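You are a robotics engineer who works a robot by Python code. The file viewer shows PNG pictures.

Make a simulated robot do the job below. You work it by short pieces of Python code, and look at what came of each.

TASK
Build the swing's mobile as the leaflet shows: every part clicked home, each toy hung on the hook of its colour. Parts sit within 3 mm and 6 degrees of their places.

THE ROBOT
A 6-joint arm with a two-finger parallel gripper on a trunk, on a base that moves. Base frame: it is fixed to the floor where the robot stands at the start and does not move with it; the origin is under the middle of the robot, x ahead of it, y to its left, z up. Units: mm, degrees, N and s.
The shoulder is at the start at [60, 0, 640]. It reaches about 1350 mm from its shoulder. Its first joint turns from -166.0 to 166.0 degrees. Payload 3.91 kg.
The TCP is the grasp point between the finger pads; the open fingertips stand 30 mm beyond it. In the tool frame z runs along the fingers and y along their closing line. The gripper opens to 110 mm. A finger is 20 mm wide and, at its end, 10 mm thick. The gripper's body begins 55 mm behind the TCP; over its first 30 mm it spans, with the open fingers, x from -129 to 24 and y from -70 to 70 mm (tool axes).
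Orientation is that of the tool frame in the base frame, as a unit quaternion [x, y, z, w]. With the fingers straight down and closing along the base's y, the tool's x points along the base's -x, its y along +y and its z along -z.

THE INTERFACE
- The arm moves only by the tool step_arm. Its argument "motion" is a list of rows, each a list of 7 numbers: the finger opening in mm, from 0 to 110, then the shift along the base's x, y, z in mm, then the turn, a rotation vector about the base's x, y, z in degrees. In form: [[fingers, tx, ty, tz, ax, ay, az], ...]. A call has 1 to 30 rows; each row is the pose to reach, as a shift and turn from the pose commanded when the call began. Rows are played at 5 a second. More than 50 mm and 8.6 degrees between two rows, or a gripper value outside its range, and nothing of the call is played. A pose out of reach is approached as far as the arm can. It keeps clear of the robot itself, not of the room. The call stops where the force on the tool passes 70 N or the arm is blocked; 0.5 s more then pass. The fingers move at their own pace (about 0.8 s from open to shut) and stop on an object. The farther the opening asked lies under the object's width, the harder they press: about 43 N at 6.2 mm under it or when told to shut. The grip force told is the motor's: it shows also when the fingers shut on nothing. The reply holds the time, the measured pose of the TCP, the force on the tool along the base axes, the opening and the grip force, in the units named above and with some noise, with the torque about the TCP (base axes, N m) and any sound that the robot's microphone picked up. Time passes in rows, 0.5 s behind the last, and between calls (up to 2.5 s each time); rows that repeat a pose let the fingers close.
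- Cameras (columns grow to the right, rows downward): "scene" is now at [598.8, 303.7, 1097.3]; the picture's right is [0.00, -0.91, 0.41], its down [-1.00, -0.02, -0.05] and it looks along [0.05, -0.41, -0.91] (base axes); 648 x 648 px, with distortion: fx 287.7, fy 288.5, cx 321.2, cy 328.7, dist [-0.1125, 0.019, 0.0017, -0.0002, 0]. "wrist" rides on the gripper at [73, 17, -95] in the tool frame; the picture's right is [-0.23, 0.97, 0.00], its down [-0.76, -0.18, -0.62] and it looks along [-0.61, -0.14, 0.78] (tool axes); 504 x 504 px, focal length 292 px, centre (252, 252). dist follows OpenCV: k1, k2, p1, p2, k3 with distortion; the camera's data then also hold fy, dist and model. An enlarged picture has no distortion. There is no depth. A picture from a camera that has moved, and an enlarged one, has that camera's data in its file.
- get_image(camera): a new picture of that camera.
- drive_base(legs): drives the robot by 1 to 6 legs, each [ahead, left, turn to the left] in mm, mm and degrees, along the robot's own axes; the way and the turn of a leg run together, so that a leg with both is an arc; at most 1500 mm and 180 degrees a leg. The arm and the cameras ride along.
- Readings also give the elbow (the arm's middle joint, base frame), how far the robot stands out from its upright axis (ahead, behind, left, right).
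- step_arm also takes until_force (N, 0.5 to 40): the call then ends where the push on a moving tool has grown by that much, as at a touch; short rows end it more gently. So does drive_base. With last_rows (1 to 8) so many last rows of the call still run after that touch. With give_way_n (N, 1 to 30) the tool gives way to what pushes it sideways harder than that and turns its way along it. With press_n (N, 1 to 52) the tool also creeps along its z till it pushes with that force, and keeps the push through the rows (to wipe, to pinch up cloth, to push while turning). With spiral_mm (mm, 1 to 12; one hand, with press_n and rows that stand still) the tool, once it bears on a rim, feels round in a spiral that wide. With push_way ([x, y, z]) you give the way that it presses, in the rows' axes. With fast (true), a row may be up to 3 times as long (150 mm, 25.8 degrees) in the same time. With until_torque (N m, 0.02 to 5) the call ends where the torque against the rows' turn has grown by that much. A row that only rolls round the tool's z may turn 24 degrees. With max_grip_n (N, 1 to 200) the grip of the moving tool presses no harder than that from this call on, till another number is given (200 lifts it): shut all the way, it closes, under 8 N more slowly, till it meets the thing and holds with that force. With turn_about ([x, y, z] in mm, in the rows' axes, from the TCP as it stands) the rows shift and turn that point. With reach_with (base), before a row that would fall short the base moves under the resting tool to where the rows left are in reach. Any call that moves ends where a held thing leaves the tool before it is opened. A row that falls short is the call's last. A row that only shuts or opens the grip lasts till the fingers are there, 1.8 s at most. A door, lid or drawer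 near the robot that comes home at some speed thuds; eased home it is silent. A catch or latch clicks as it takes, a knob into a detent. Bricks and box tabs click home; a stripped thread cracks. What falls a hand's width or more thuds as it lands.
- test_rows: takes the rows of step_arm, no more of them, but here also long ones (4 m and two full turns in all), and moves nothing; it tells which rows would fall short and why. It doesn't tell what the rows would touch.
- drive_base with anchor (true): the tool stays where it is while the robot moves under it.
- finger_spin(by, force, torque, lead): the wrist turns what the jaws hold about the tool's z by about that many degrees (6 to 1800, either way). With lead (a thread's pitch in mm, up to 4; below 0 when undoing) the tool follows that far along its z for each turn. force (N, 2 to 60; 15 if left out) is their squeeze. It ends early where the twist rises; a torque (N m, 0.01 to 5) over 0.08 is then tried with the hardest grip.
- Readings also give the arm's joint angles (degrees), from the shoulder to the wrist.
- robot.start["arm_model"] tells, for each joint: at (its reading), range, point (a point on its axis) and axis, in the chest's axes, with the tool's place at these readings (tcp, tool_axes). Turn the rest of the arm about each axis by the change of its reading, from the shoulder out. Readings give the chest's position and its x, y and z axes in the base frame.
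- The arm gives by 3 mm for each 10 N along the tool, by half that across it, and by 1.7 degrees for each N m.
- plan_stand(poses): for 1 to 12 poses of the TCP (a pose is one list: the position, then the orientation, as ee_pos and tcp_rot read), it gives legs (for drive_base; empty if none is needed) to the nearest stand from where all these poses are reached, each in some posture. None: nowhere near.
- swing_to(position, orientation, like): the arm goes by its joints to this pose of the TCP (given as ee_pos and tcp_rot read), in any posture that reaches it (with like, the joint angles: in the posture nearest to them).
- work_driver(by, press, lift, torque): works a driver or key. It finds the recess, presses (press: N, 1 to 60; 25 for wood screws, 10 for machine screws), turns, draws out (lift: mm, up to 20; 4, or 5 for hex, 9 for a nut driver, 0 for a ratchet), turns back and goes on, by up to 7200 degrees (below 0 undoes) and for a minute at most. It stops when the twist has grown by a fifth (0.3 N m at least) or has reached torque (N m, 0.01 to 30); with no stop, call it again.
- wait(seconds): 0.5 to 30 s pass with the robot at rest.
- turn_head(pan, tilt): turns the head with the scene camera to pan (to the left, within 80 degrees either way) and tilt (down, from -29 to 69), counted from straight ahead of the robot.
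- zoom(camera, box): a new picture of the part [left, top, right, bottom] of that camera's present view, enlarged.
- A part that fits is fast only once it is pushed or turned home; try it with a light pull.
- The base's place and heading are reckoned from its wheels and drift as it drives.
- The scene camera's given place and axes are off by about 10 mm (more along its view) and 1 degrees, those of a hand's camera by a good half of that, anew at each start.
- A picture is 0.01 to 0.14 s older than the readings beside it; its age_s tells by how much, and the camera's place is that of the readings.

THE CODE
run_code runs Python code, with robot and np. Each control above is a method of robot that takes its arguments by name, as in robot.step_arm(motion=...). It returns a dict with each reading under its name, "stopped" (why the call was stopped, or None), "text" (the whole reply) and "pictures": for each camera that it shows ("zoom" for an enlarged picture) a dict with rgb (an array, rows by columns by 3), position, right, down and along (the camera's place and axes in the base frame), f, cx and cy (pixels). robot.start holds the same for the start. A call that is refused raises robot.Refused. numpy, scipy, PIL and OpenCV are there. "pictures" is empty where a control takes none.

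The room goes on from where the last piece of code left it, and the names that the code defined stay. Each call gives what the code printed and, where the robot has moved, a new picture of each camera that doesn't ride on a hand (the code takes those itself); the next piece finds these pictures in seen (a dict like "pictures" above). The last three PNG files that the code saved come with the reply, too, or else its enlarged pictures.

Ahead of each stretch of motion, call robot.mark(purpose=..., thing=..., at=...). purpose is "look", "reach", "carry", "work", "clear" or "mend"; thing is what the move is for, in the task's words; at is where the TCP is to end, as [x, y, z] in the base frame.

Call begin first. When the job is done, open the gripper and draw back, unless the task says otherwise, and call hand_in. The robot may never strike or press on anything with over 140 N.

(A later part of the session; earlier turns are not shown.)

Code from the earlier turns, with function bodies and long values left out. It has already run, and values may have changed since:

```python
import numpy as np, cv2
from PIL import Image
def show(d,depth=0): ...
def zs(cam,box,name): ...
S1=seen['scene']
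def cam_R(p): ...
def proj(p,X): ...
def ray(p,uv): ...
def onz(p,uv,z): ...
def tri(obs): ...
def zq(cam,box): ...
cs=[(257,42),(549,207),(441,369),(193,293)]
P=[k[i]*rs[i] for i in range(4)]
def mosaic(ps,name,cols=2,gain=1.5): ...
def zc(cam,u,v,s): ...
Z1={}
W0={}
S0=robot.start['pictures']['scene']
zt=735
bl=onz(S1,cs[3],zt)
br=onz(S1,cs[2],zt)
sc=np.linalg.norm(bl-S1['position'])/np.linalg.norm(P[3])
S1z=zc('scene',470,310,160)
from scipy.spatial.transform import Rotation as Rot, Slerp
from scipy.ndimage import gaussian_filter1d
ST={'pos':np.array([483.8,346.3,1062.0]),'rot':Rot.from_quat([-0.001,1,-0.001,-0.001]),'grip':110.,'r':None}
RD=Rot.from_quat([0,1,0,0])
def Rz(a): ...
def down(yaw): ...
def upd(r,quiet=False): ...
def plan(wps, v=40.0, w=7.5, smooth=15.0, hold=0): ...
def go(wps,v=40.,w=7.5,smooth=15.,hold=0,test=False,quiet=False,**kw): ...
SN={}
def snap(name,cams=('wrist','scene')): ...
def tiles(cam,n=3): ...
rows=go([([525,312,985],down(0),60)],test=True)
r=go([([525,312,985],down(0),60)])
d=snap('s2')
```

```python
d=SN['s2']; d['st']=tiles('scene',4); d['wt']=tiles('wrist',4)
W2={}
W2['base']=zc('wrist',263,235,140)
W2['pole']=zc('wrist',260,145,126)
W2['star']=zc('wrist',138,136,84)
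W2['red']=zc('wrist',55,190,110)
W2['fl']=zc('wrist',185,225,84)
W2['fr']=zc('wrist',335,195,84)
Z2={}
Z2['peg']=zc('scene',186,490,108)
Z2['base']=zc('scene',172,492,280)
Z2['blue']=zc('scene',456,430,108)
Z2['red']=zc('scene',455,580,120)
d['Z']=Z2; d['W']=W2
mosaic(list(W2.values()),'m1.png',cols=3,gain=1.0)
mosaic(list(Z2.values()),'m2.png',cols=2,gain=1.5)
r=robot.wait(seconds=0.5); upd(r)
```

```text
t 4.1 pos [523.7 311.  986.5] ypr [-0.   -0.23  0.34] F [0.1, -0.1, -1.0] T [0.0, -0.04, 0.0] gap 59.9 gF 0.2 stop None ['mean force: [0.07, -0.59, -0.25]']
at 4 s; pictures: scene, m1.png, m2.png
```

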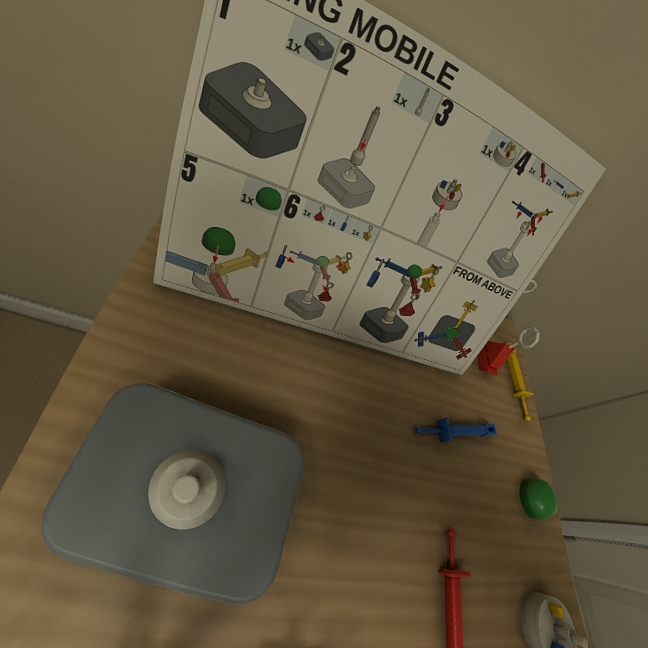

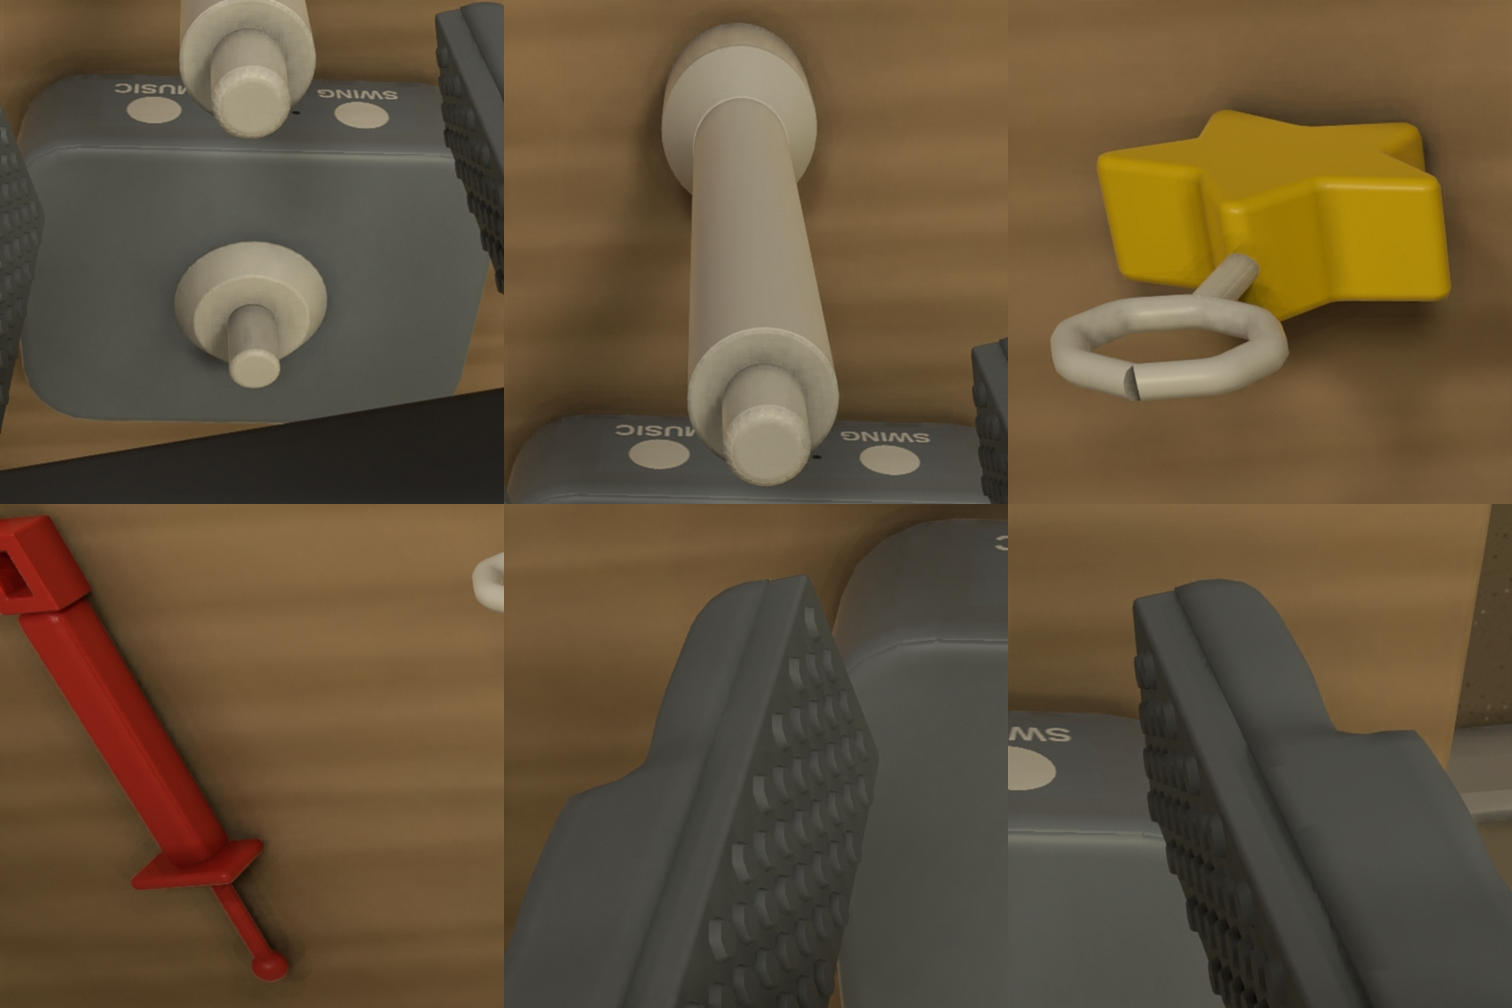

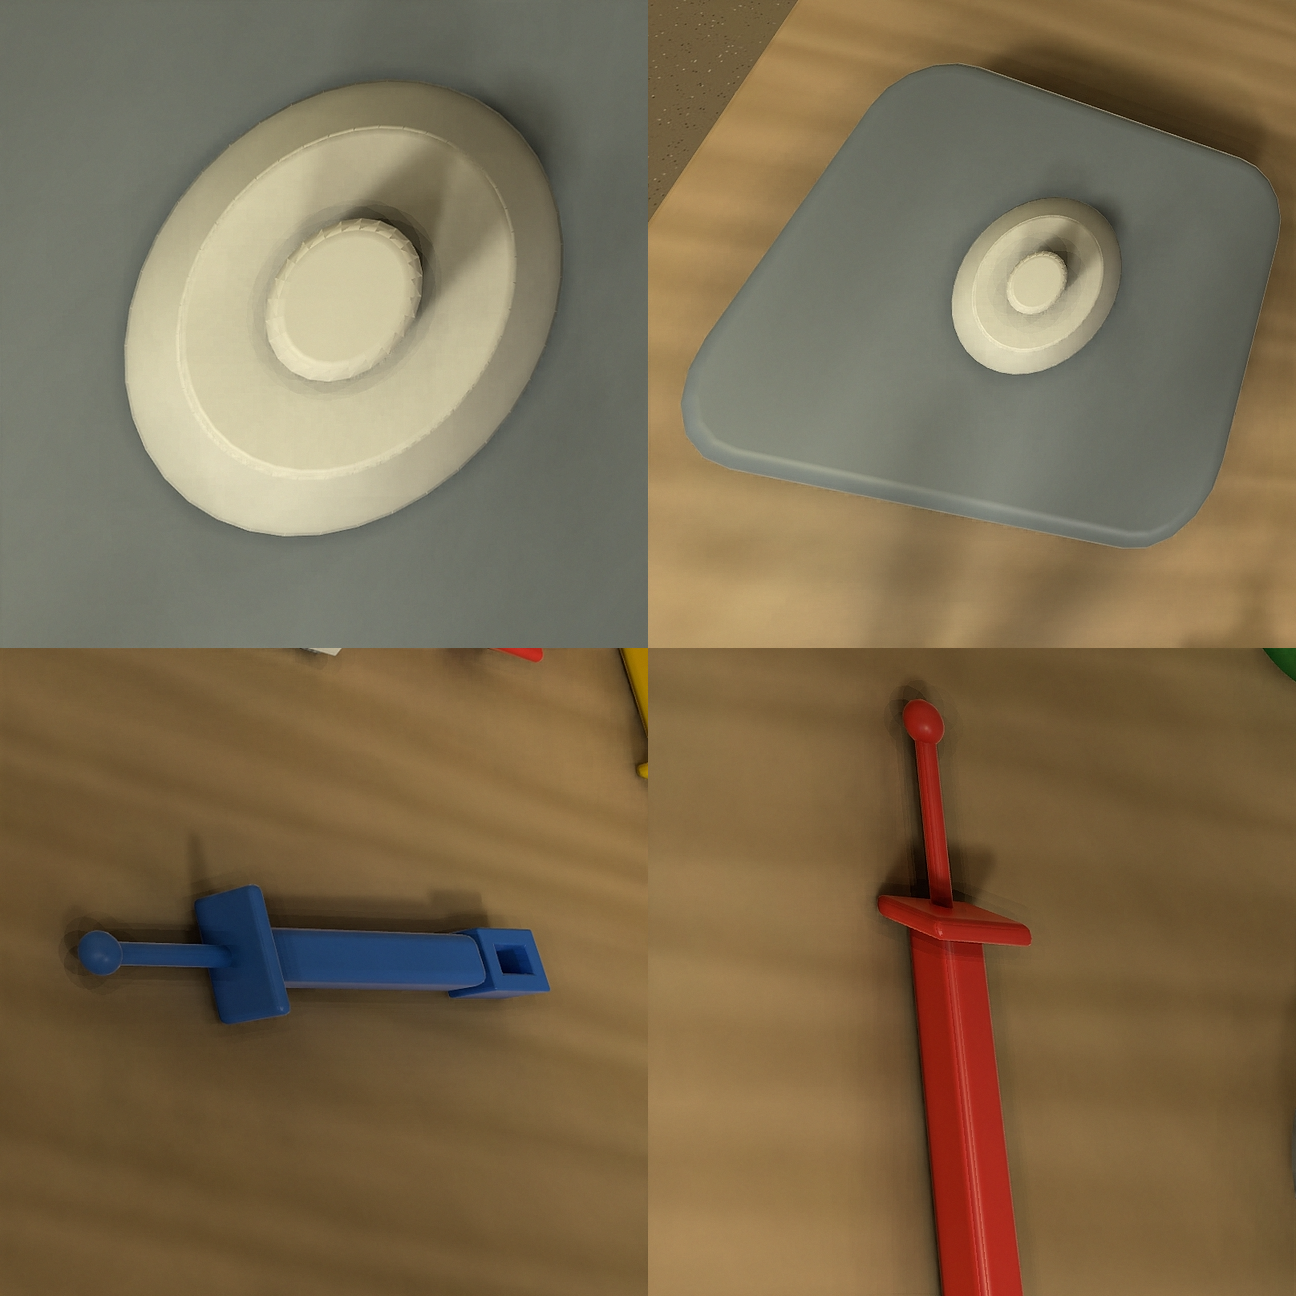

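```python
from scipy.optimize import least_squares
def tool2w(s,p): return s['pos']+s['rot'].apply(p)
def w2tool(s,X): return s['rot'].inv().apply(np.asarray(X)-s['pos'])
s2=SN['s2']; s1=SN['s1']
for k,sg in (('fl',-1),('fr',1)):
    for x in (10,-10): print(k,x,proj(W2[k],tool2w(s2,[x,sg*30,30])))
for s in (s1,s2):
    for c in ('wrist','scene'):
        p=s[c]; print(c,w2tool(s,p['position']),(s['rot'].inv().as_matrix()@cam_R(p).T).T.round(4).tolist())
print(repr(s2['wrist']['right']))
print('peg w',tri([(W0['base'],(254,356)),(W2['base'],(254,368))]))
print('peg s',tri([(Z1['peg'],(372,269)),(Z2['peg'],(346,297))]))
print('pole',tri([(W0['pole'],(234,433)),(W2['pole'],(262,450))]))
print('red w',tri([(W0['red'],(371,438)),(W2['red'],(269,462))]))
print('red s',tri([(Z1['red'],(287,56)),(Z2['red'],(275,73))]))
mosaic([s1['wt'][5],s1['wt'][6],s1['wt'][7],s1['wt'][4]],'m1.png',gain=1)
```

```text
fl 10 [253.96 160.3 ]
fl -10 [336.05 350.81]
fr 10 [ 83.45 186.89]
fr -10 [110.4  401.08]
wrist [ 73.95  17.76 -94.79] [[-0.2301, 0.9731, -0.0], [-0.761, -0.18, -0.6234], [-0.6066, -0.1434, 0.7819]]
scene [-156.73  -30.92  -55.35] [[0.0018, -0.9274, -0.3738], [0.8783, -0.1773, 0.4441], [-0.4782, -0.3291, 0.8142]]
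wrist [ 73.92  18.97 -95.68] [[-0.2277, 0.9737, 0.0017], [-0.7621, -0.1772, -0.6227], [-0.6062, -0.1431, 0.7824]]
scene [-157.12  -30.77  -55.06] [[-0.0008, -0.9271, -0.375], [0.8783, -0.18, 0.4429], [-0.478, -0.329, 0.8144]]
array([0.23, 0.97, 0.01])
peg w (array([646.5 , 296.44, 857.85]), [0.15, 0.15])
peg s (array([674.71, 284.92, 840.59]), [0.33, 0.33])
pole (array([515.32, 319.67, 953.24]), [0.43, 0.43])
red w (array([623.  ,   5.03, 738.47]), [0.74, 0.74])
red s (array([624.33,   9.44, 754.05]), [0.01, 0.01])
at 4 s; pictures: m1.png
```

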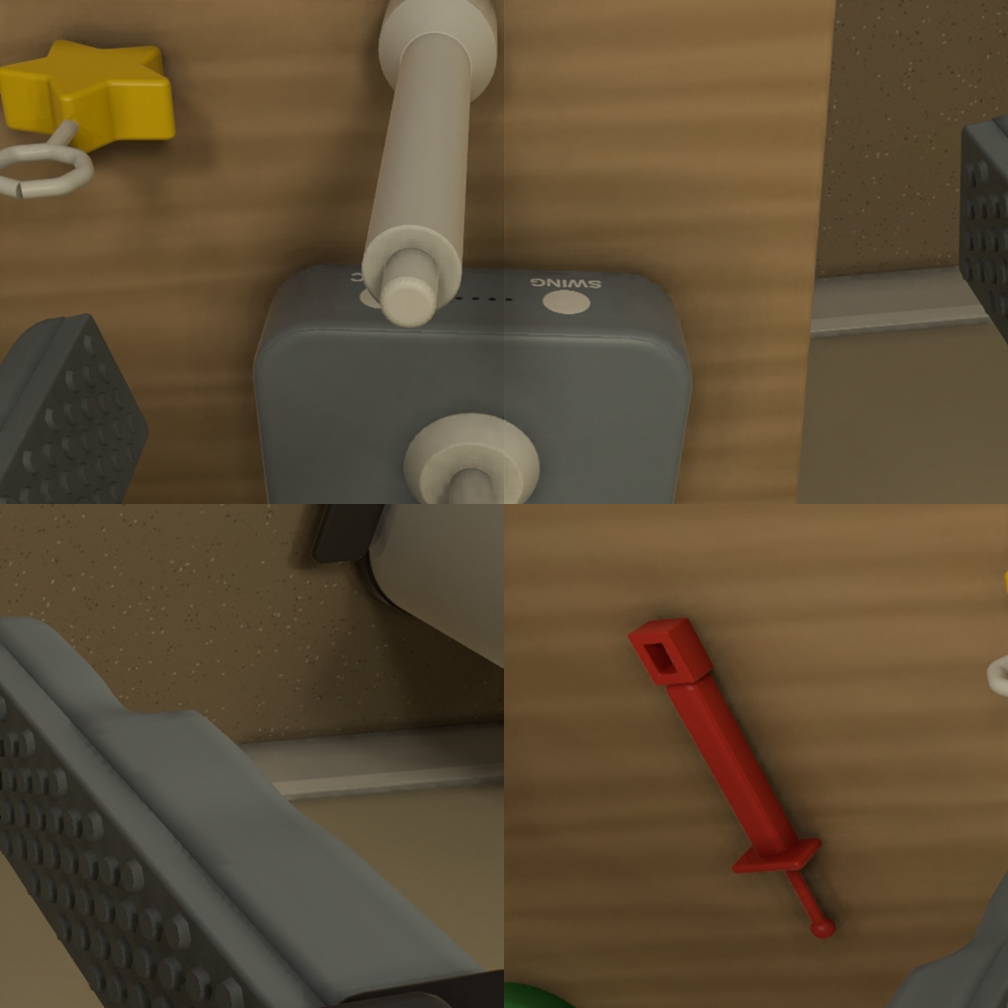

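```python
np.set_printoptions(precision=3,suppress=True,linewidth=170)
for s in (s1,s2):
    for p in [s['wrist']]+s['wt'][:2]+list(s['W'].values())[:2]: print('w',p['position'],p['along'],p['f'],p['cx'],p['cy'])
    for p in [s['scene']]+s['st'][:2]+list(s['Z'].values())[:2]: print('s',p['position'],p['along'],p['f'],p['cx'],p['cy'])
p=robot.get_image(camera='wrist')['pictures']['wrist'];print(p['position'],p['along'],w2tool(ST,p['position']))
p=robot.get_image(camera='scene')['pictures']['scene'];print(p['position'],p['along'],w2tool(ST,p['position']))
for x in (10,-10): print(proj(s1['wt'][5],tool2w(s1,[x,-55,30])),proj(s1['wt'][6],tool2w(s1,[x,55,30])))
```

```text
w [ 410.   364.1 1156.9] [ 0.605 -0.144 -0.783] 291.8 252.0 252.0
w [ 410.   364.1 1156.9] [ 0.605 -0.144 -0.783] 1167.2 1008.0 1008.0
w [ 410.   364.1 1156.9] [ 0.605 -0.144 -0.783] 1167.2 504.0 1008.0
w [ 410.   364.1 1156.9] [ 0.605 -0.144 -0.783] 1131.2 286.9 337.3
w [ 410.   364.1 1156.9] [ 0.605 -0.144 -0.783] 1336.9 343.6 659.8
s [ 640.7  315.8 1117.1] [ 0.477 -0.33  -0.815] 287.7 321.2 328.7
s [ 640.7  315.8 1117.1] [ 0.477 -0.33  -0.815] 860.3 1159.2 1187.0
s [ 640.7  315.8 1117.1] [ 0.477 -0.33  -0.815] 850.2 599.6 1160.4
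s [ 640.7  315.8 1117.1] [ 0.477 -0.33  -0.815] 827.1 631.7 -46.8
s [ 640.7  315.8 1117.1] [ 0.477 -0.33  -0.815] 1695.1 877.4 -392.0
w [ 449.1  329.3 1082.1] [ 0.609 -0.138 -0.781] 291.8 252.0 252.0
w [ 449.1  329.3 1082.1] [ 0.609 -0.138 -0.781] 1167.2 1008.0 1008.0
w [ 449.1  329.3 1082.1] [ 0.609 -0.138 -0.781] 1167.2 504.0 1008.0
w [ 449.1  329.3 1082.1] [ 0.609 -0.138 -0.781] 1050.4 212.4 313.2
w [ 449.1  329.3 1082.1] [ 0.609 -0.138 -0.781] 1167.2 220.0 680.0
s [ 680.3  279.8 1042.1] [ 0.481 -0.324 -0.814] 287.7 321.2 328.7
s [ 680.3  279.8 1042.1] [ 0.481 -0.324 -0.814] 860.3 1159.2 1187.0
s [ 680.3  279.8 1042.1] [ 0.481 -0.324 -0.814] 850.2 599.6 1160.4
s [ 680.3  279.8 1042.1] [ 0.481 -0.324 -0.814] 1431.1 1057.3 -544.2
s [ 680.3  279.8 1042.1] [ 0.481 -0.324 -0.814] 555.2 665.5 -45.0
[ 449.4  328.2 1081.4] [ 0.609 -0.136 -0.781] [ 73.92   17.77  -95.092]
[ 680.3  279.7 1042.8] [ 0.481 -0.324 -0.814] [-156.824  -30.964  -55.86 ]
[ 58.061 376.582] [453.984 184.876]
[125.905 498.085] [453.041 336.018]
at 4 s; pictures: none, as the robot has not moved
```

```python
def shift(a,b,box=None):
    A=cv2.cvtColor(a['rgb'],cv2.COLOR_RGB2GRAY).astype(np.float32);B=cv2.cvtColor(b['rgb'],cv2.COLOR_RGB2GRAY).astype(np.float32)
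    A=cv2.GaussianBlur(A,(0,0),1);B=cv2.GaussianBlur(B,(0,0),1)
    m=None
    if box: 
        m=np.zeros(A.shape,np.uint8);m[box[1]:box[3],box[0]:box[2]]=1
    M=np.eye(2,3,dtype=np.float32)
    cc,M=cv2.findTransformECC(A,B,M,cv2.MOTION_TRANSLATION,(3,200,1e-6),m,1)
    return M[:,2],round(cc,3)
W3={}
W3['base']=zc('wrist',263,235,140);W3['pole']=zc('wrist',260,145,126);W3['star']=zc('wrist',138,136,84);W3['red']=zc('wrist',55,190,110);W3['fl']=zc('wrist',185,225,84);W3['fr']=zc('wrist',335,195,84)
Z3={'peg':zc('scene',186,490,108),'red':zc('scene',455,580,120),'blue':zc('scene',456,430,108)}
for k,X in (('star',[515,193,770]),('red',[560,5,745]),('pole',[525,312,900])):
    print(k,shift(W2[k],W3[k]),proj(W3[k],X)-proj(W2[k],X))
print('finger',shift(W2['fl'],W3['fl'],(180,250,320,480)),shift(W2['fr'],W3['fr'],(200,250,420,480)))
for k,X in (('peg',[676,285,820]),('red',[560,5,745]),('blue',[742,-36,745])):
    print(k,shift(Z2[k],Z3[k]),proj(Z3[k],X)-proj(Z2[k],X))
```

```text
star (array([ 1.906, -1.563], dtype=float32), 0.999) [-0.647 -1.487]
red (array([ 1.871, -1.273], dtype=float32), 0.997) [-4.17  -0.757]
pole (array([ 0.137, -1.272], dtype=float32), 0.997) [ 3.333 -0.272]
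finger (array([-0.021,  0.028], dtype=float32), 0.997) (array([0.05 , 0.021], dtype=float32), 0.999)
peg (array([ 0.047, -0.61 ], dtype=float32), 0.999) [-0.527  0.064]
red (array([-2.63 , -0.931], dtype=float32), 0.999) [-2.449 -0.942]
blue (array([-2.447,  0.42 ], dtype=float32), 0.993) [-2.31   0.439]
at 4 s; pictures: 135_zoom.png, 136_zoom.png, 137_zoom.png
```

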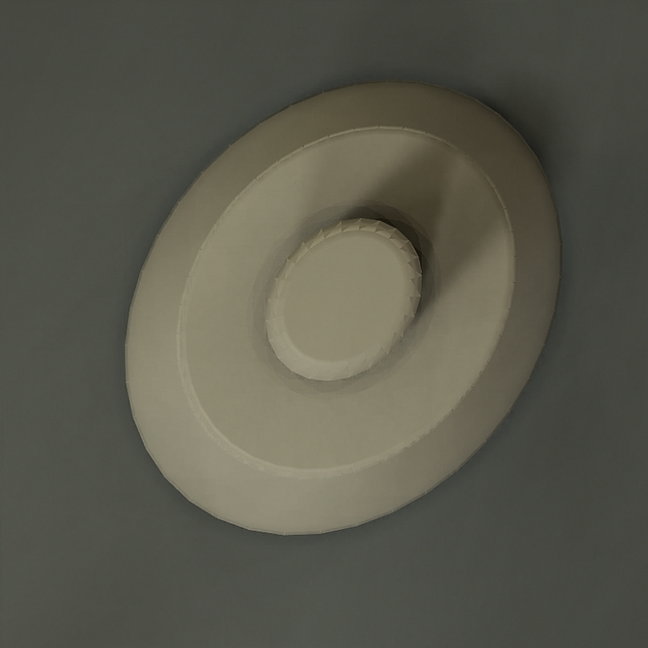

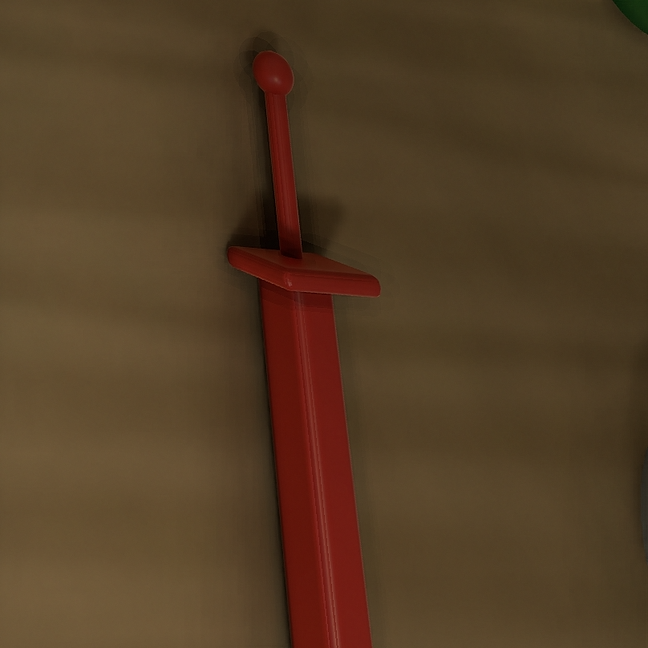

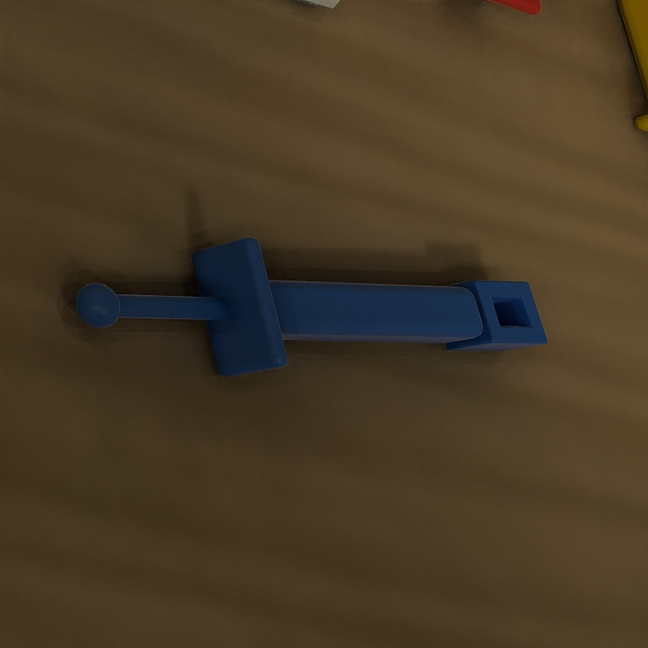

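```python
def T(R,p):
    M=np.eye(4);M[:3,:3]=R.as_matrix() if isinstance(R,Rot) else R;M[:3,3]=p;return M
def Tcam(p): return T(Rot.from_matrix(cam_R(p).T),p['position'])
def Tv(v): return T(Rot.from_rotvec(np.radians(v[3:6])),v[:3])
def vT(M): return np.r_[M[:3,3],np.degrees(Rot.from_matrix(M[:3,:3]).as_rotvec())]
inv=np.linalg.inv
def ap(M,X): return np.asarray(X,float)@M[:3,:3].T+M[:3,3]
s3=snap('s3'); s3['W']=W3; s3['Z']=Z3
def meanT(Ms):
    return T(Rot.from_matrix([M[:3,:3] for M in Ms]).mean(),np.mean([M[:3,3] for M in Ms],0))
HS=[inv(T(s['rot'],s['pos']))@Tcam(s['scene']) for s in (s1,s2,s3)]
Ths=meanT(HS)
for s in (s1,s2,s3):
    s['H']=Tcam(s['scene'])@inv(Ths); print(vT(inv(T(s['rot'],s['pos']))@s['H']))
Thw0=meanT([inv(s['H'])@Tcam(s['wrist']) for s in (s1,s2,s3)]); print(Thw0)
def pc(p,C,X):
    c=ap(inv(C),X); q=dict(p); q['position']=np.zeros(3);q['right'],q['down'],q['along']=np.eye(3)
    return proj(q,c)
def grid(p,name,pts=(),sc=2,gain=1.3,box=None):
    im=np.clip(p['rgb']*gain,0,255).astype(np.uint8)
    im=cv2.resize(im,None,fx=sc,fy=sc,interpolation=cv2.INTER_CUBIC)
    for q in pts:
        cv2.circle(im,(int(round((q[0]+.5)*sc*16-8)),int(round((q[1]+.5)*sc*16-8))),16,(255,0,255),-1,cv2.LINE_AA,4)
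    if name: Image.fromarray(im).save(name)
    return im
def crops(items,name,r=30,sc=5,cols=5,gain=1.3):
    ims=[]
    for p,uv in items:
        M=np.array([[sc,0,-sc*uv[0]+r*sc],[0,sc,-sc*uv[1]+r*sc]],float)
        im=cv2.warpAffine(np.clip(p['rgb']*gain,0,255).astype(np.uint8),M,(2*r*sc,2*r*sc),flags=cv2.INTER_CUBIC)
        c=r*sc
        for a,b in (((c-12,c),(c-4,c)),((c+4,c),(c+12,c)),((c,c-12),(c,c-4)),((c,c+4),(c,c+12))): cv2.line(im,a,b,(255,0,255),1)
        ims.append(im)
    mosaic(ims,name,cols=cols,gain=1)
fobs=[(W2['fl'],(302,71),[1,-1],59.9),(W2['fl'],(375,256),[-1,-1],59.9),(W2['fr'],(126,96),[1,1],59.9),(s1['wt'][5],(90,315),[1,-1],109.8),(s1['wt'][5],(148,432),[-1,-1],109.8),(s1['wt'][6],(457,127),[1,1],109.8),(s1['wt'][6],(456,270),[-1,1],109.8)]
crops([(a,b) for a,b,c,d in fobs],'m1.png',cols=4)
```

```text
[ 0.074  0.255  0.158 -0.044 -0.04   0.092]
[-0.183 -0.034  0.317  0.026  0.023 -0.046]
[ 0.109 -0.222 -0.475  0.019  0.018 -0.046]
[[ -0.228  -0.762  -0.606  73.93 ]
 [  0.974  -0.178  -0.142  18.167]
 [  0.001  -0.623   0.782 -95.188]
 [  0.      0.      0.      1.   ]]
at 4 s; pictures: m1.png
```

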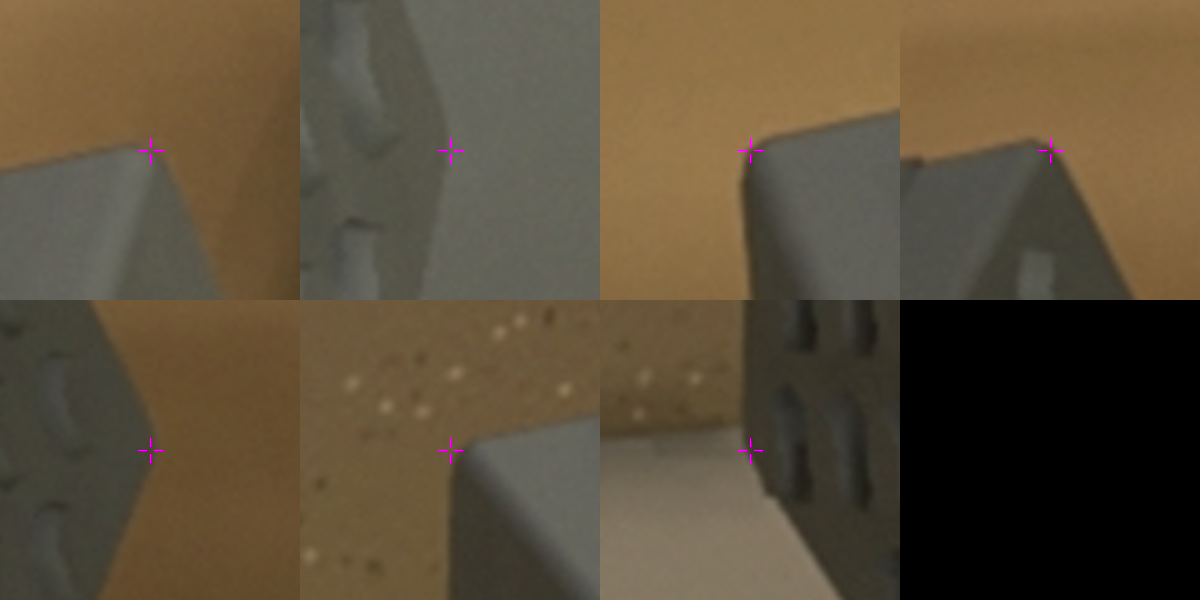

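```python
from scipy.sparse import lil_matrix
def norm_uv(p,uv):
    q=dict(p); q['position']=np.zeros(3);q['right'],q['down'],q['along']=np.eye(3)
    r=ray(q,uv)[1]; return r[:2]/r[2]
SN['s0']={'scene':S0,'H':s1['H']}
OBS=[]
def ob(name,sn,cam,p,uv,sig=1.5): OBS.append((name,sn,cam,norm_uv(p,uv),sig/p['f']))
ob('peg','s1','w',W0['base'],(254,356));ob('peg','s2','w',W2['base'],(254,368));ob('peg','s1','s',Z1['peg'],(372,269),2);ob('peg','s2','s',Z2['peg'],(346,297),2)
ob('poletop','s1','w',W0['pole'],(234,433));ob('poletop','s2','w',W2['pole'],(262,450));ob('poletop','s0','s',S0,(187,485),1)
ob('redball','s1','s',Z1['red'],(287,56));ob('redball','s2','s',Z2['red'],(275,73));ob('redball','s1','w',W0['red'],(371,438));ob('redball','s2','w',W2['red'],(269,462))
ob('swing','s1','w',W0['pole'],(415,428));ob('swing','s2','w',W2['pole'],(385,460))
ob('ringgap','s1','w',W0['star'],(162,364),3);ob('ringgap','s2','w',W2['star'],(125,383),3);ob('ringgap','s1','s',Z1['star'],(464,604),5)
ob('redc1','s1','s',Z1['red'],(355,585));ob('redc1','s1','w',W0['red'],(127,68))
ob('redc2','s1','s',Z1['red'],(315,582));ob('redc2','s1','w',W0['red'],(166,62))
Wb=zc('wrist',84,295,90)
ob('blueball','s1','s',Z1['blue'],(118,308));ob('blueball','s2','s',Z2['blue'],(100,304))
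sift=cv2.SIFT_create(contrastThreshold=0.015)
def feats(ps):
    K=[];D=[]
    for p in ps:
        g=cv2.cvtColor(p['rgb'],cv2.COLOR_RGB2GRAY)
        k,dd=sift.detectAndCompute(g,None)
        if dd is None: continue
        for kk,x in zip(k,dd):
            if kk.size<14: K.append((p,kk.pt));D.append(x)
    return K,np.array(D,np.float32)
def match(sa,sb,key):
    for s in (sa,sb):
        if key+'f' not in s: s[key+'f']=feats(s[key])
    (Ka,Da),(Kb,Db)=sa[key+'f'],sb[key+'f']
    ms=cv2.BFMatcher().knnMatch(Da,Db,k=2); out=[]
    for m,n in ms:
        if m.distance<0.65*n.distance:
            X,e=tri([Ka[m.queryIdx],Kb[m.trainIdx]])
            if max(e)<3 and 700<X[2]<1020 and 400<X[0]<1100: out.append((Ka[m.queryIdx],Kb[m.trainIdx],X,e))
    return out
mm=match(s1,s2,'st'); print(len(mm),np.mean([m[3][0] for m in mm]))
crops([(SN[o[1]][{'w':'wrist','s':'scene'}[o[2]]],(0,0)) for o in OBS[:0]]+[(W0['red'],(127,68)),(W0['red'],(166,62)),(Z1['red'],(355,585)),(Z1['red'],(315,582)),(W0['red'],(371,438)),(W2['red'],(269,462)),(Z1['red'],(287,56)),(Z2['red'],(275,73)),(W0['base'],(254,356)),(W2['base'],(254,368)),(W0['pole'],(234,433)),(W2['pole'],(262,450))],'m1.png',cols=4,r=50,sc=3)
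mosaic([Wb],'m2.png',cols=1)
```

```text
364 0.3662362637362637
at 4 s; pictures: m1.png, m2.png
```

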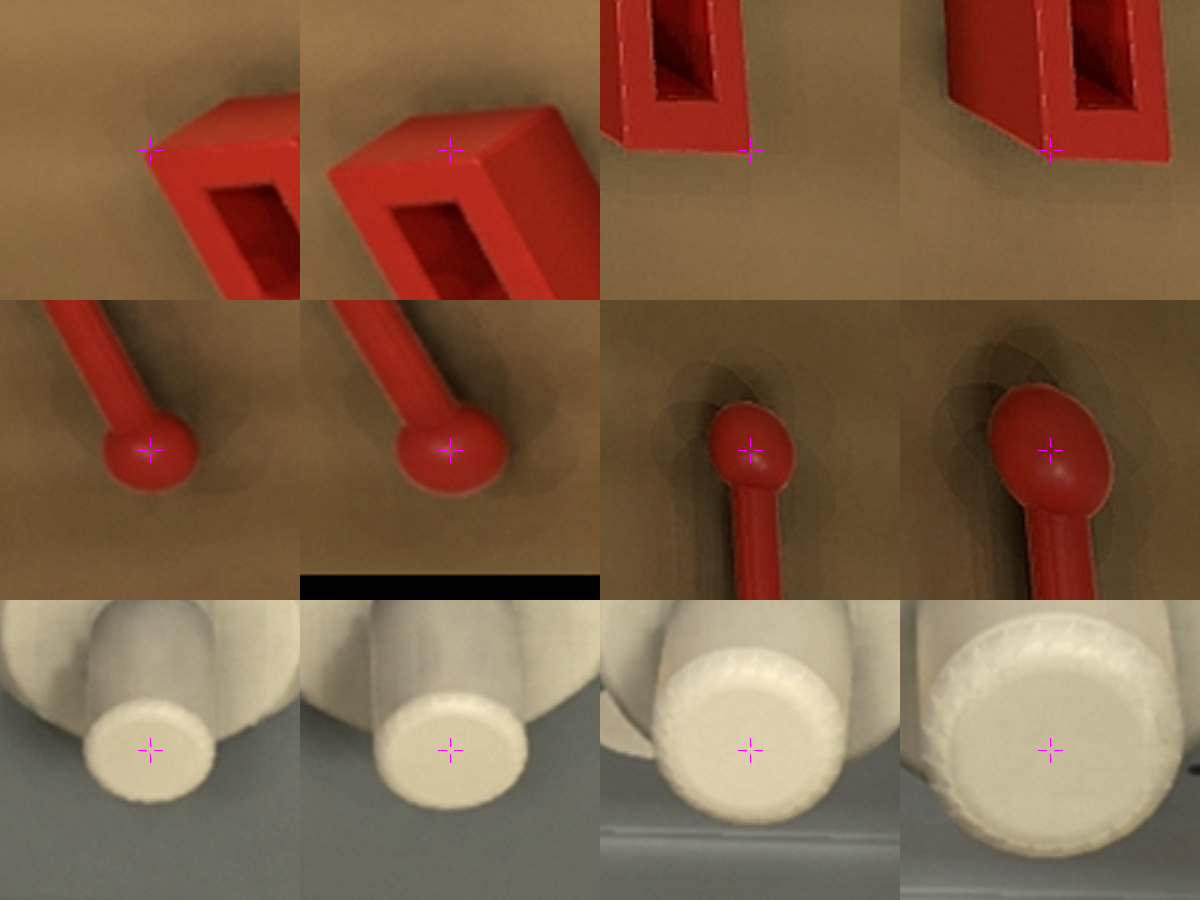

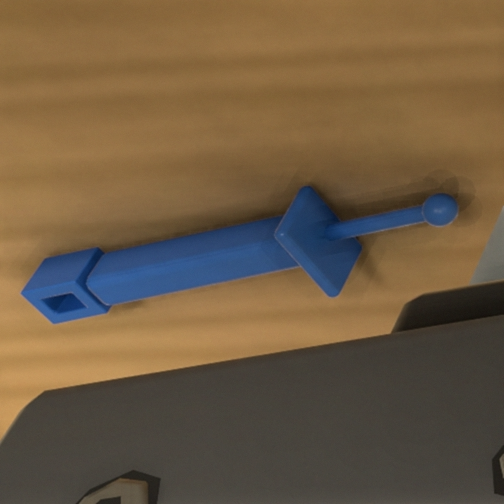

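```python
OBS=[o for o in OBS if not o[0].startswith('redc')]
ob('redc1','s1','s',Z1['red'],(355,586.5));ob('redc1','s1','w',W0['red'],(125,69))
ob('redc2','s1','s',Z1['red'],(314,584));ob('redc2','s1','w',W0['red'],(175,65))
ob('blueball','s3','w',Wb,(440,210))
ob('bluec','s3','w',Wb,(53,324));ob('bluec','s1','s',Z1['blue'],(1165-648,297));ob('bluec','s2','s',Z2['blue'],(530,929-648))
rng=np.random.default_rng(0)
def addm(mm,a,b,cam,n=80):
    for i in rng.permutation(len(mm))[:n]:
        (pa,ua),(pb,ub),X,e=mm[i]; nm='f_%s_%s_%s_%d'%(a,b,cam,i); ob(nm,a,cam,pa,ua,0.8);ob(nm,b,cam,pb,ub,0.8)
addm(mm,'s1','s2','s')
FO=[(norm_uv(p,uv),sg,g,2/p['f']) for p,uv,sg,g in fobs[:6]]+[(norm_uv(s1['wt'][6],(455,268)),[-1,1],109.8,4/1167)]
CAL={'dw':np.zeros(6),'ds':np.zeros(6),'fp':np.array([10,0.5,30.]),'dp':{},'pts':{}}
def camT(sn,cam,dw=None,ds=None,dp=None):
    s=SN[sn]; dw=CAL['dw'] if dw is None else dw; ds=CAL['ds'] if ds is None else ds
    dp=CAL['dp'].get(sn,np.zeros(6)) if dp is None else dp
    H=s['H']; Hc=H@Tv(dp)
    if cam=='w': return Hc@Thw0@Tv(dw)
    return Hc@inv(H)@Tcam(s['scene'])@Tv(ds)
def triN(lst):
    A=np.zeros((3,3));b=np.zeros(3);rs=[]
    for C,n in lst:
        r=C[:3,:3]@np.r_[n,1];r/=np.linalg.norm(r);M=np.eye(3)-np.outer(r,r);A+=M;b+=M@C[:3,3];rs.append((C[:3,3],M))
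    X=np.linalg.solve(A,b); return X,[round(float(np.linalg.norm(M@(X-o))),2) for o,M in rs]
EXTRA=[]
def BA(fsig=(0.3,0.5,0.7),verbose=True):
    names=sorted({o[0] for o in OBS}); names=[n for n in names if sum(o[0]==n for o in OBS)>=2]
    O=[o for o in OBS if o[0] in names]; sns=sorted({o[1] for o in O})
    X0=np.array([triN([(camT(o[1],o[2]),o[3]) for o in O if o[0]==n])[0] for n in names])
    pi=np.array([names.index(o[0]) for o in O]); keys=sorted({(o[1],o[2]) for o in O}); ki=np.array([keys.index((o[1],o[2])) for o in O])
    N=np.array([o[3] for o in O]); sg=np.array([o[4] for o in O]); n0=15+6*len(sns)
    def res(x):
        dw,ds,fp=x[:6],x[6:12],x[12:15]; dp=x[15:n0].reshape(-1,6); X=x[n0:].reshape(-1,3)
        Cs=np.array([inv(camT(s,c,dw,ds,dp[sns.index(s)])) for s,c in keys])[ki]
        c=np.einsum('nij,nj->ni',Cs[:,:3,:3],X[pi])+Cs[:,:3,3]
        r=((c[:,:2]/c[:,2:]-N)/sg[:,None]).ravel()
        r=np.sign(r)*np.sqrt(2*4*(np.sqrt(1+r*r/4)-1))
        Wi=inv(Thw0@Tv(dw)); rf=[]
        for n,s,g,sig in FO:
            c=ap(Wi,[s[0]*fp[0],s[1]*(g/2+fp[1]),fp[2]]); rf+=list((c[:2]/c[2]-n)/sig)
        ex=[]
        for f in EXTRA: ex+=list(f(lambda n:X[names.index(n)],dw,ds))
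        return np.r_[r,rf,ex,dw/[4,4,6,.6,.6,.6],ds/[7,7,10,1,1,1],(fp-[10,.5,30])/fsig,(dp/[.1,.1,.1,.015,.015,.015]).ravel()]
    x0=np.r_[CAL['dw'],CAL['ds'],CAL['fp'],np.zeros(6*len(sns)),X0.ravel()]
    s=least_squares(res,x0,method='lm' if False else 'trf',x_scale='jac',max_nfev=40)
    x=s.x; cov=np.linalg.inv(s.jac.T@s.jac); sd=np.sqrt(np.diag(cov))
    CAL.update(dw=x[:6],ds=x[6:12],fp=x[12:15],dp={n:x[15+6*i:21+6*i] for i,n in enumerate(sns)},pts={n:x[n0+3*i:n0+3*i+3] for i,n in enumerate(names)})
    print('cost',2*s.cost,'n',len(s.fun)-len(x));print('dw',x[:6],sd[:6]);print('ds',x[6:12],sd[6:12]);print('fp',x[12:15],sd[12:15]);print('wcam in tool',(Thw0@Tv(x[:6]))[:3,3])
    r=s.fun[:2*len(O)].reshape(-1,2); print('finger res',s.fun[2*len(O):2*len(O)+2*len(FO)].round(1))
    if verbose:
        for i,n in enumerate(names):
            if not n.startswith('f_'): print(n,CAL['pts'][n].round(2),sd[n0+3*i:n0+3*i+3].round(2),[(O[j][1]+O[j][2],round(float(np.linalg.norm(r[j])),1)) for j in np.where(pi==i)[0]])
BA()
```

```text
cost 104.56832979789577 n 119
dw [-4.265  8.002 -6.215 -0.342  0.524  0.044] [0.487 0.647 1.017 0.17  0.164 0.128]
ds [ -0.198   1.556 -11.632   0.304  -0.332   0.377] [0.985 1.128 1.795 0.127 0.126 0.196]
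fp [ 9.693  0.855 30.202] [0.111 0.238 0.686]
wcam in tool [  72.572   13.476 -105.037]
finger res [ 0.   0.3 -0.1 -0.1 -0.7  0.  -0.4 -0.3  0.8  0.   0.8 -0.3  0.2  0.7]
blueball [729.75  46.89 765.9 ] [1.8  1.56 2.59] [('s1s', 0.7), ('s2s', 0.3), ('s3w', 0.5)]
bluec [741.58 -81.96 771.78] [2.03 2.49 2.78] [('s3w', 0.1), ('s1s', 0.5), ('s2s', 0.5)]
peg [669.25 290.55 846.32] [1.49 0.49 1.92] [('s1w', 0.6), ('s2w', 0.2), ('s1s', 1.3), ('s2s', 0.6)]
poletop [525.56 314.48 949.04] [0.94 0.27 1.72] [('s1w', 0.6), ('s2w', 0.5), ('s0s', 0.2)]
redball [619.78  20.15 765.31] [1.41 1.68 2.58] [('s1s', 0.7), ('s2s', 0.2), ('s1w', 0.3), ('s2w', 0.7)]
redc1 [491.8   32.03 772.2 ] [1.13 1.98 2.95] [('s1s', 0.1), ('s1w', 0.1)]
redc2 [493.93  45.81 772.04] [1.13 1.89 2.94] [('s1s', 0.3), ('s1w', 0.3)]
ringgap [514.03 200.21 858.43] [0.93 1.03 2.49] [('s1w', 0.3), ('s2w', 0.2), ('s1s', 0.6)]
swing [620.4  337.89 790.13] [3.69 0.73 6.41] [('s1w', 0.4), ('s2w', 0.3)]
at 4 s; pictures: none, as the robot has not moved
```

```python
def cp(sn,cam,p):
    C=camT(sn,cam); q=dict(p); q['position']=C[:3,3].copy(); q['right'],q['down'],q['along']=C[:3,0].copy(),C[:3,1].copy(),C[:3,2].copy(); return q
def circ(c,r,n=48,ax=None):
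    t=np.linspace(0,2*np.pi,n,endpoint=False)
    return np.array(c)+r*np.stack([np.cos(t),np.sin(t),0*t],1)
def onaxis(p,uv,xy,side):
    # point of a horizontal circle about a vertical axis xy, seen at its left or right extreme: gives radius,z
    o,r=ray(p,uv); t=np.dot(np.array(xy)-o[:2],r[:2])/np.dot(r[:2],r[:2]); X=o+t*r
    return round(float(np.linalg.norm(X[:2]-xy)),2),round(float(X[2]),2)
pw=cp('s2','w',W2['pole']); xy=CAL['pts']['poletop'][:2]
for n,uv in [('peg l',(221,447)),('peg r',(306,445)),('shoulder l',(184,398)),('shoulder r',(335,395)),('bell l',(158,124)),('bell r',(313,122))]: print(n,onaxis(pw,uv,xy,0))
pb=cp('s2','w',W2['base']); xy=CAL['pts']['peg'][:2]
for n,uv in [('peg l',(229,368)),('peg r',(280,367)),('boss top l',(195,316)),('boss top r',(307,314)),('boss l',(175,301)),('boss r',(327,299))]: print(n,onaxis(pb,uv,xy,0))
def edgefit(items,model,x0,search=6,it=4,pol=0,verbose=False):
    # items: pictures (calibrated); model(x,i)-> list of 3D polylines (n,3) visible in picture i
    x=np.array(x0,float)
    G=[cv2.GaussianBlur(p['rgb'].astype(np.float32),(0,0),0.9) for p in items]
    for k in range(it):
        data=[]
        for i,p in enumerate(items):
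            for j,L in enumerate(model(x,i)):
                uv=proj(p,L); t=np.gradient(uv,axis=0); nrm=np.stack([t[:,1],-t[:,0]],1); nrm/=np.linalg.norm(nrm,axis=1,keepdims=True)+1e-9
                S=max(search*(1-0.2*k),2.5); s=np.arange(-S,S+.01,.25)
                q=uv[:,None]+nrm[:,None]*s[None,:,None]
                pr=cv2.remap(G[i],q[...,0].astype(np.float32),q[...,1].astype(np.float32),cv2.INTER_LINEAR,borderMode=cv2.BORDER_REPLICATE)
                g=np.linalg.norm(gaussian_filter1d(pr,2,axis=1,order=1),axis=2)
                b=g.argmax(1); ok=(b>0)&(b<len(s)-1)&(g.max(1)>0.25)&(uv.min(1)>3)&(uv.max(1)<p['rgb'].shape[0]-4)
                data.append((i,j,ok,uv+nrm*s[b][:,None],nrm))
        def res(x):
            Ls=[model(x,i) for i in range(len(items))]
            return np.concatenate([((proj(items[i],Ls[i][j])-q)*nrm).sum(1)[ok] for i,j,ok,q,nrm in data])
        s=least_squares(res,x,loss='cauchy',f_scale=0.8); x=s.x
    r=s.fun; J=s.jac
    sd=np.sqrt(np.abs(np.diag(np.linalg.pinv(J.T@J))))*max(np.median(np.abs(r))*1.5,0.2)
    print('fit',x.round(2),'sd',sd.round(2),'med',np.median(np.abs(r)).round(2),'n',len(r))
    return x
def overlay(items,model,x,name,cols=2,gain=1.3,sc=1):
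    ims=[grid(p,None,np.vstack([proj(p,L) for L in model(x,i)]),sc=sc,gain=gain) for i,p in enumerate(items)]
    mosaic(ims,name,cols=cols,gain=1)
its=[cp('s1','s',Z1['peg']),cp('s2','s',Z2['peg']),cp('s1','w',W0['base']),pb]
def m_peg(x,i):
    L=[circ([x[0],x[1],x[2]],x[3]),circ([x[0],x[1],x[4]],x[5]),circ([x[0],x[1],x[6]],x[7])]
    if i>=2: L=[np.roll(L[0],12,0)[:25],L[1][8:41],L[2][8:41]]
    return L
xp=edgefit(its,m_peg,[669.25,290.55,845,6.5,824,16,814,22],search=14,it=6)
overlay(its,m_peg,xp,'m1.png')
```

```text
peg l (5.63, 947.81)
peg r (5.85, 949.67)
shoulder l (10.81, 933.92)
shoulder r (10.94, 937.91)
bell l (18.74, 790.2)
bell r (18.52, 803.68)
peg l (7.79, 845.78)
peg r (8.17, 846.85)
boss top l (18.44, 820.38)
boss top r (18.66, 823.19)
boss l (25.19, 813.31)
boss r (25.87, 817.81)
fit [669.05 290.67 846.6    7.88 823.2   19.23 806.82  21.1 ] sd [0.02 0.01 0.12 0.02 0.11 0.02 0.17 0.03] med 0.53 n 420
at 4 s; pictures: m1.png
```

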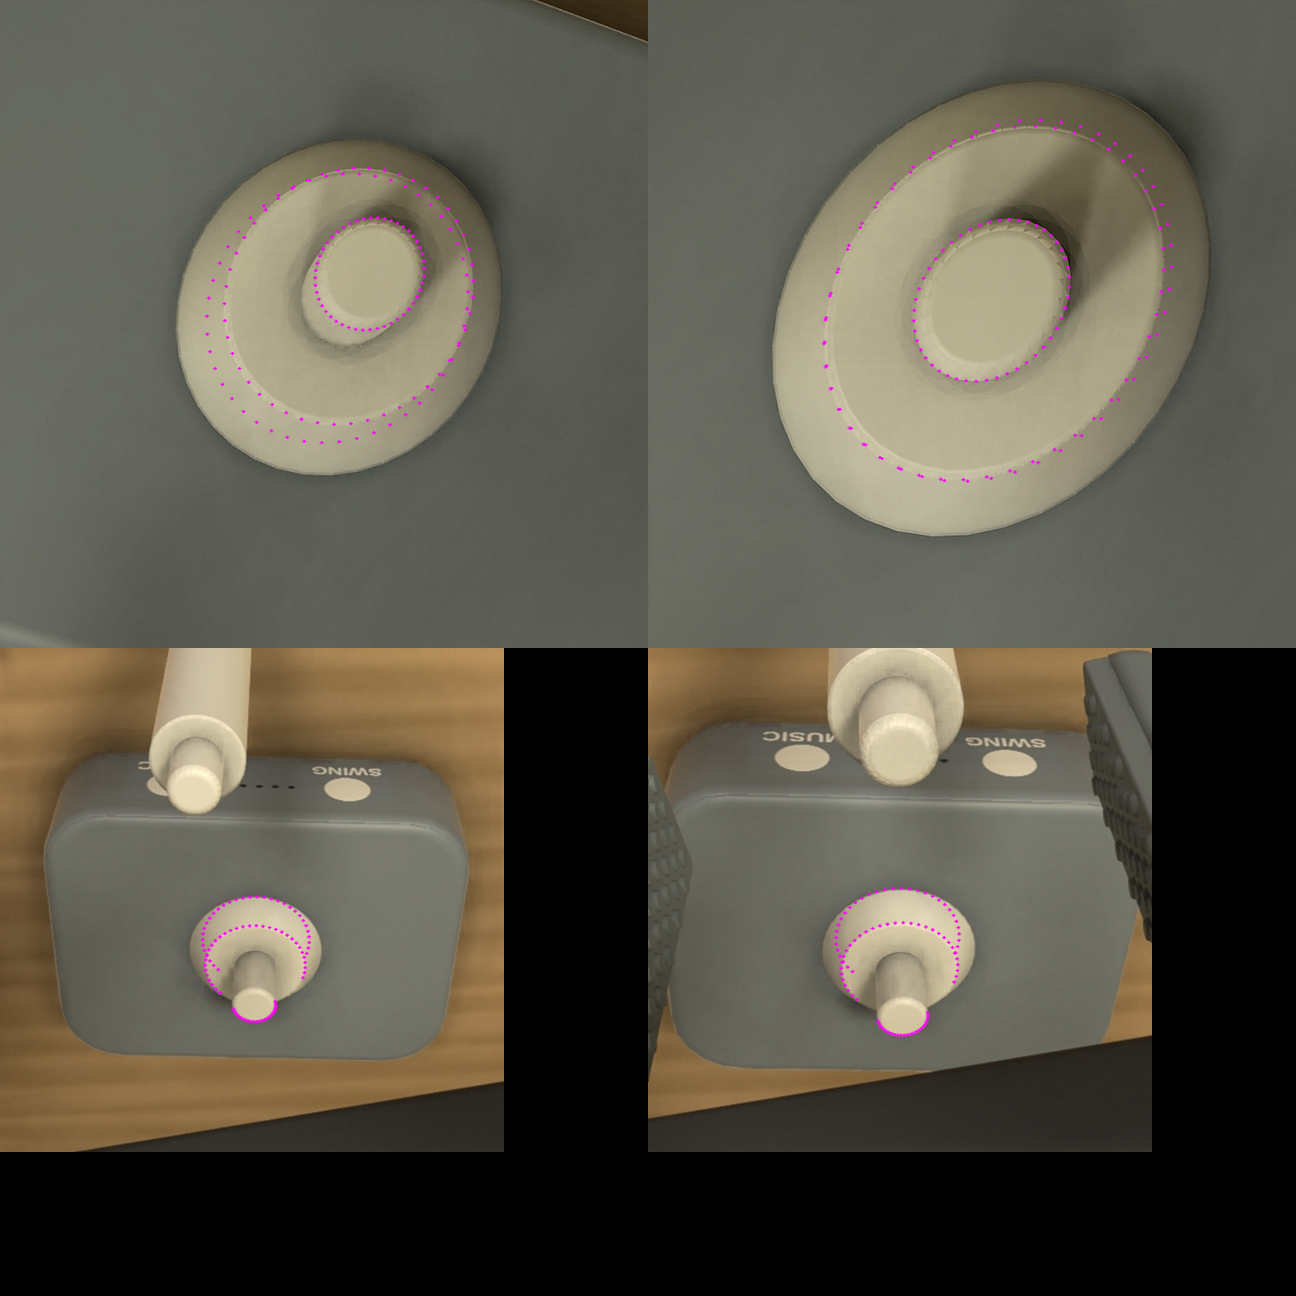

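```python
for sn,p,a,b in (('s1',Z1['base'],(285,79),(565,181)),('s2',Z2['base'],(985-648,68),(1235-648,154))):
    q=cp(sn,'s',p); A=onz(q,a,812);B=onz(q,b,812); print(A,B,np.degrees(np.arctan2(*(A-B)[[1,0]]))-90)
HSall=list(HS)
def hand(r=None):
    global Ths
    p=(r or {}).get('pictures',{}).get('scene') or robot.get_image(camera='scene')['pictures']['scene']
    return p
def upd(r,quiet=False):
    p=robot.get_image(camera='scene')['pictures']['scene']
    Hm=T(Rot.from_quat(r['tcp_rot']),r['ee_pos']); HSall.append(inv(Hm)@Tcam(p))
    H=Tcam(p)@inv(Ths)
    ST['pos']=H[:3,3].copy(); ST['rot']=Rot.from_matrix(H[:3,:3]); ST['r']=r; ST['H']=H; ST['Hm']=Hm
    if not quiet:
        e=(ST['rot']*RD.inv()).as_euler('ZYX',degrees=True)
        extra=[l for l in r['text'].split('\n') if not l.startswith(('t:','ee_pos','tcp_rot','ft_force','torque','finger_','joint','elbow','robot x','stands','chest','head'))]
        print('t',r['t'],'pos',ST['pos'].round(2),'read',r['ee_pos'],'ypr',e.round(2),'F',r['ft_force'],'T',r['torque'],'gap',r['finger_gap'],'gF',r['finger_force'],'stop',r['stopped'],extra)
    return r
def snap(name):
    d={'r':ST['r'],'Hm':ST.get('Hm')}
    for c in ('wrist','scene'): d[c]=robot.get_image(camera=c)['pictures'][c]
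    d['H']=Tcam(d['scene'])@inv(Ths); d['pos']=d['H'][:3,3]; d['rot']=Rot.from_matrix(d['H'][:3,:3])
    SN[name]=d; ST['sn']=name; return d
CN={'w':'wrist','s':'scene'}
def look(cam,X,size):
    # enlarged, calibrated picture about a point of the room, from the present snapshot
    sn=ST['sn']; full=cp(sn,cam,SN[sn][CN[cam]]); uv=proj(full,X); S=full['rgb'].shape[0]
    u,v=np.clip(uv,size/2,S-size/2); q=cp(sn,cam,zc(CN[cam],u,v,size)); q['sn']=sn;q['cam']=cam
    SN[sn].setdefault('pics',[]).append(q); return q
upd(ST['r'])
robot.mark(purpose='reach',thing='pole',at=[525.6,314.5,909])
r=go([([525.6,314.5,955],down(0),46),([525.6,314.5,909],None,40)],v=30,smooth=8)
print(r['pictures'].keys(),r['joint angles'])
d=snap('s4')
a=look('w',[525.6,314.5,915],200);b=look('w',[525.6,314.5,790],100)
def m_pole(x,i): return [circ([x[0],x[1],x[2]],11),circ([x[0],x[1],790],19),circ([x[0],x[1],949],6)]
overlay([a,b],m_pole,[525.6,314.5,935],'m1.png',gain=1)
```

```text
[739.561 331.558 812.   ] [711.852 223.31  812.   ] -14.358272009295405
[739.464 325.763 812.   ] [713.581 225.839 812.   ] -14.521749370542466
t 4.1 pos [523.59 310.78 986.97] read [523.7, 311.0, 986.5] ypr [ 0.05 -0.21  0.32] F [0.1, -0.1, -1.0] T [0.0, -0.04, 0.0] gap 59.9 gF 0.2 stop None ['mean force: [0.07, -0.59, -0.25]']
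t 5.7 pos [525.92 313.66 909.46] read [525.4, 313.6, 909.5] ypr [ 0.04  0.07 -0.03] F [-0.1, -0.6, 0.5] T [0.01, -0.05, 0.0] gap 39.8 gF 0.0 stop None []
dict_keys([]) [-34.0, -2.3, 0.0, 109.5, 0.0, 72.8, 34.0]
at 6 s; pictures: scene, m1.png
```

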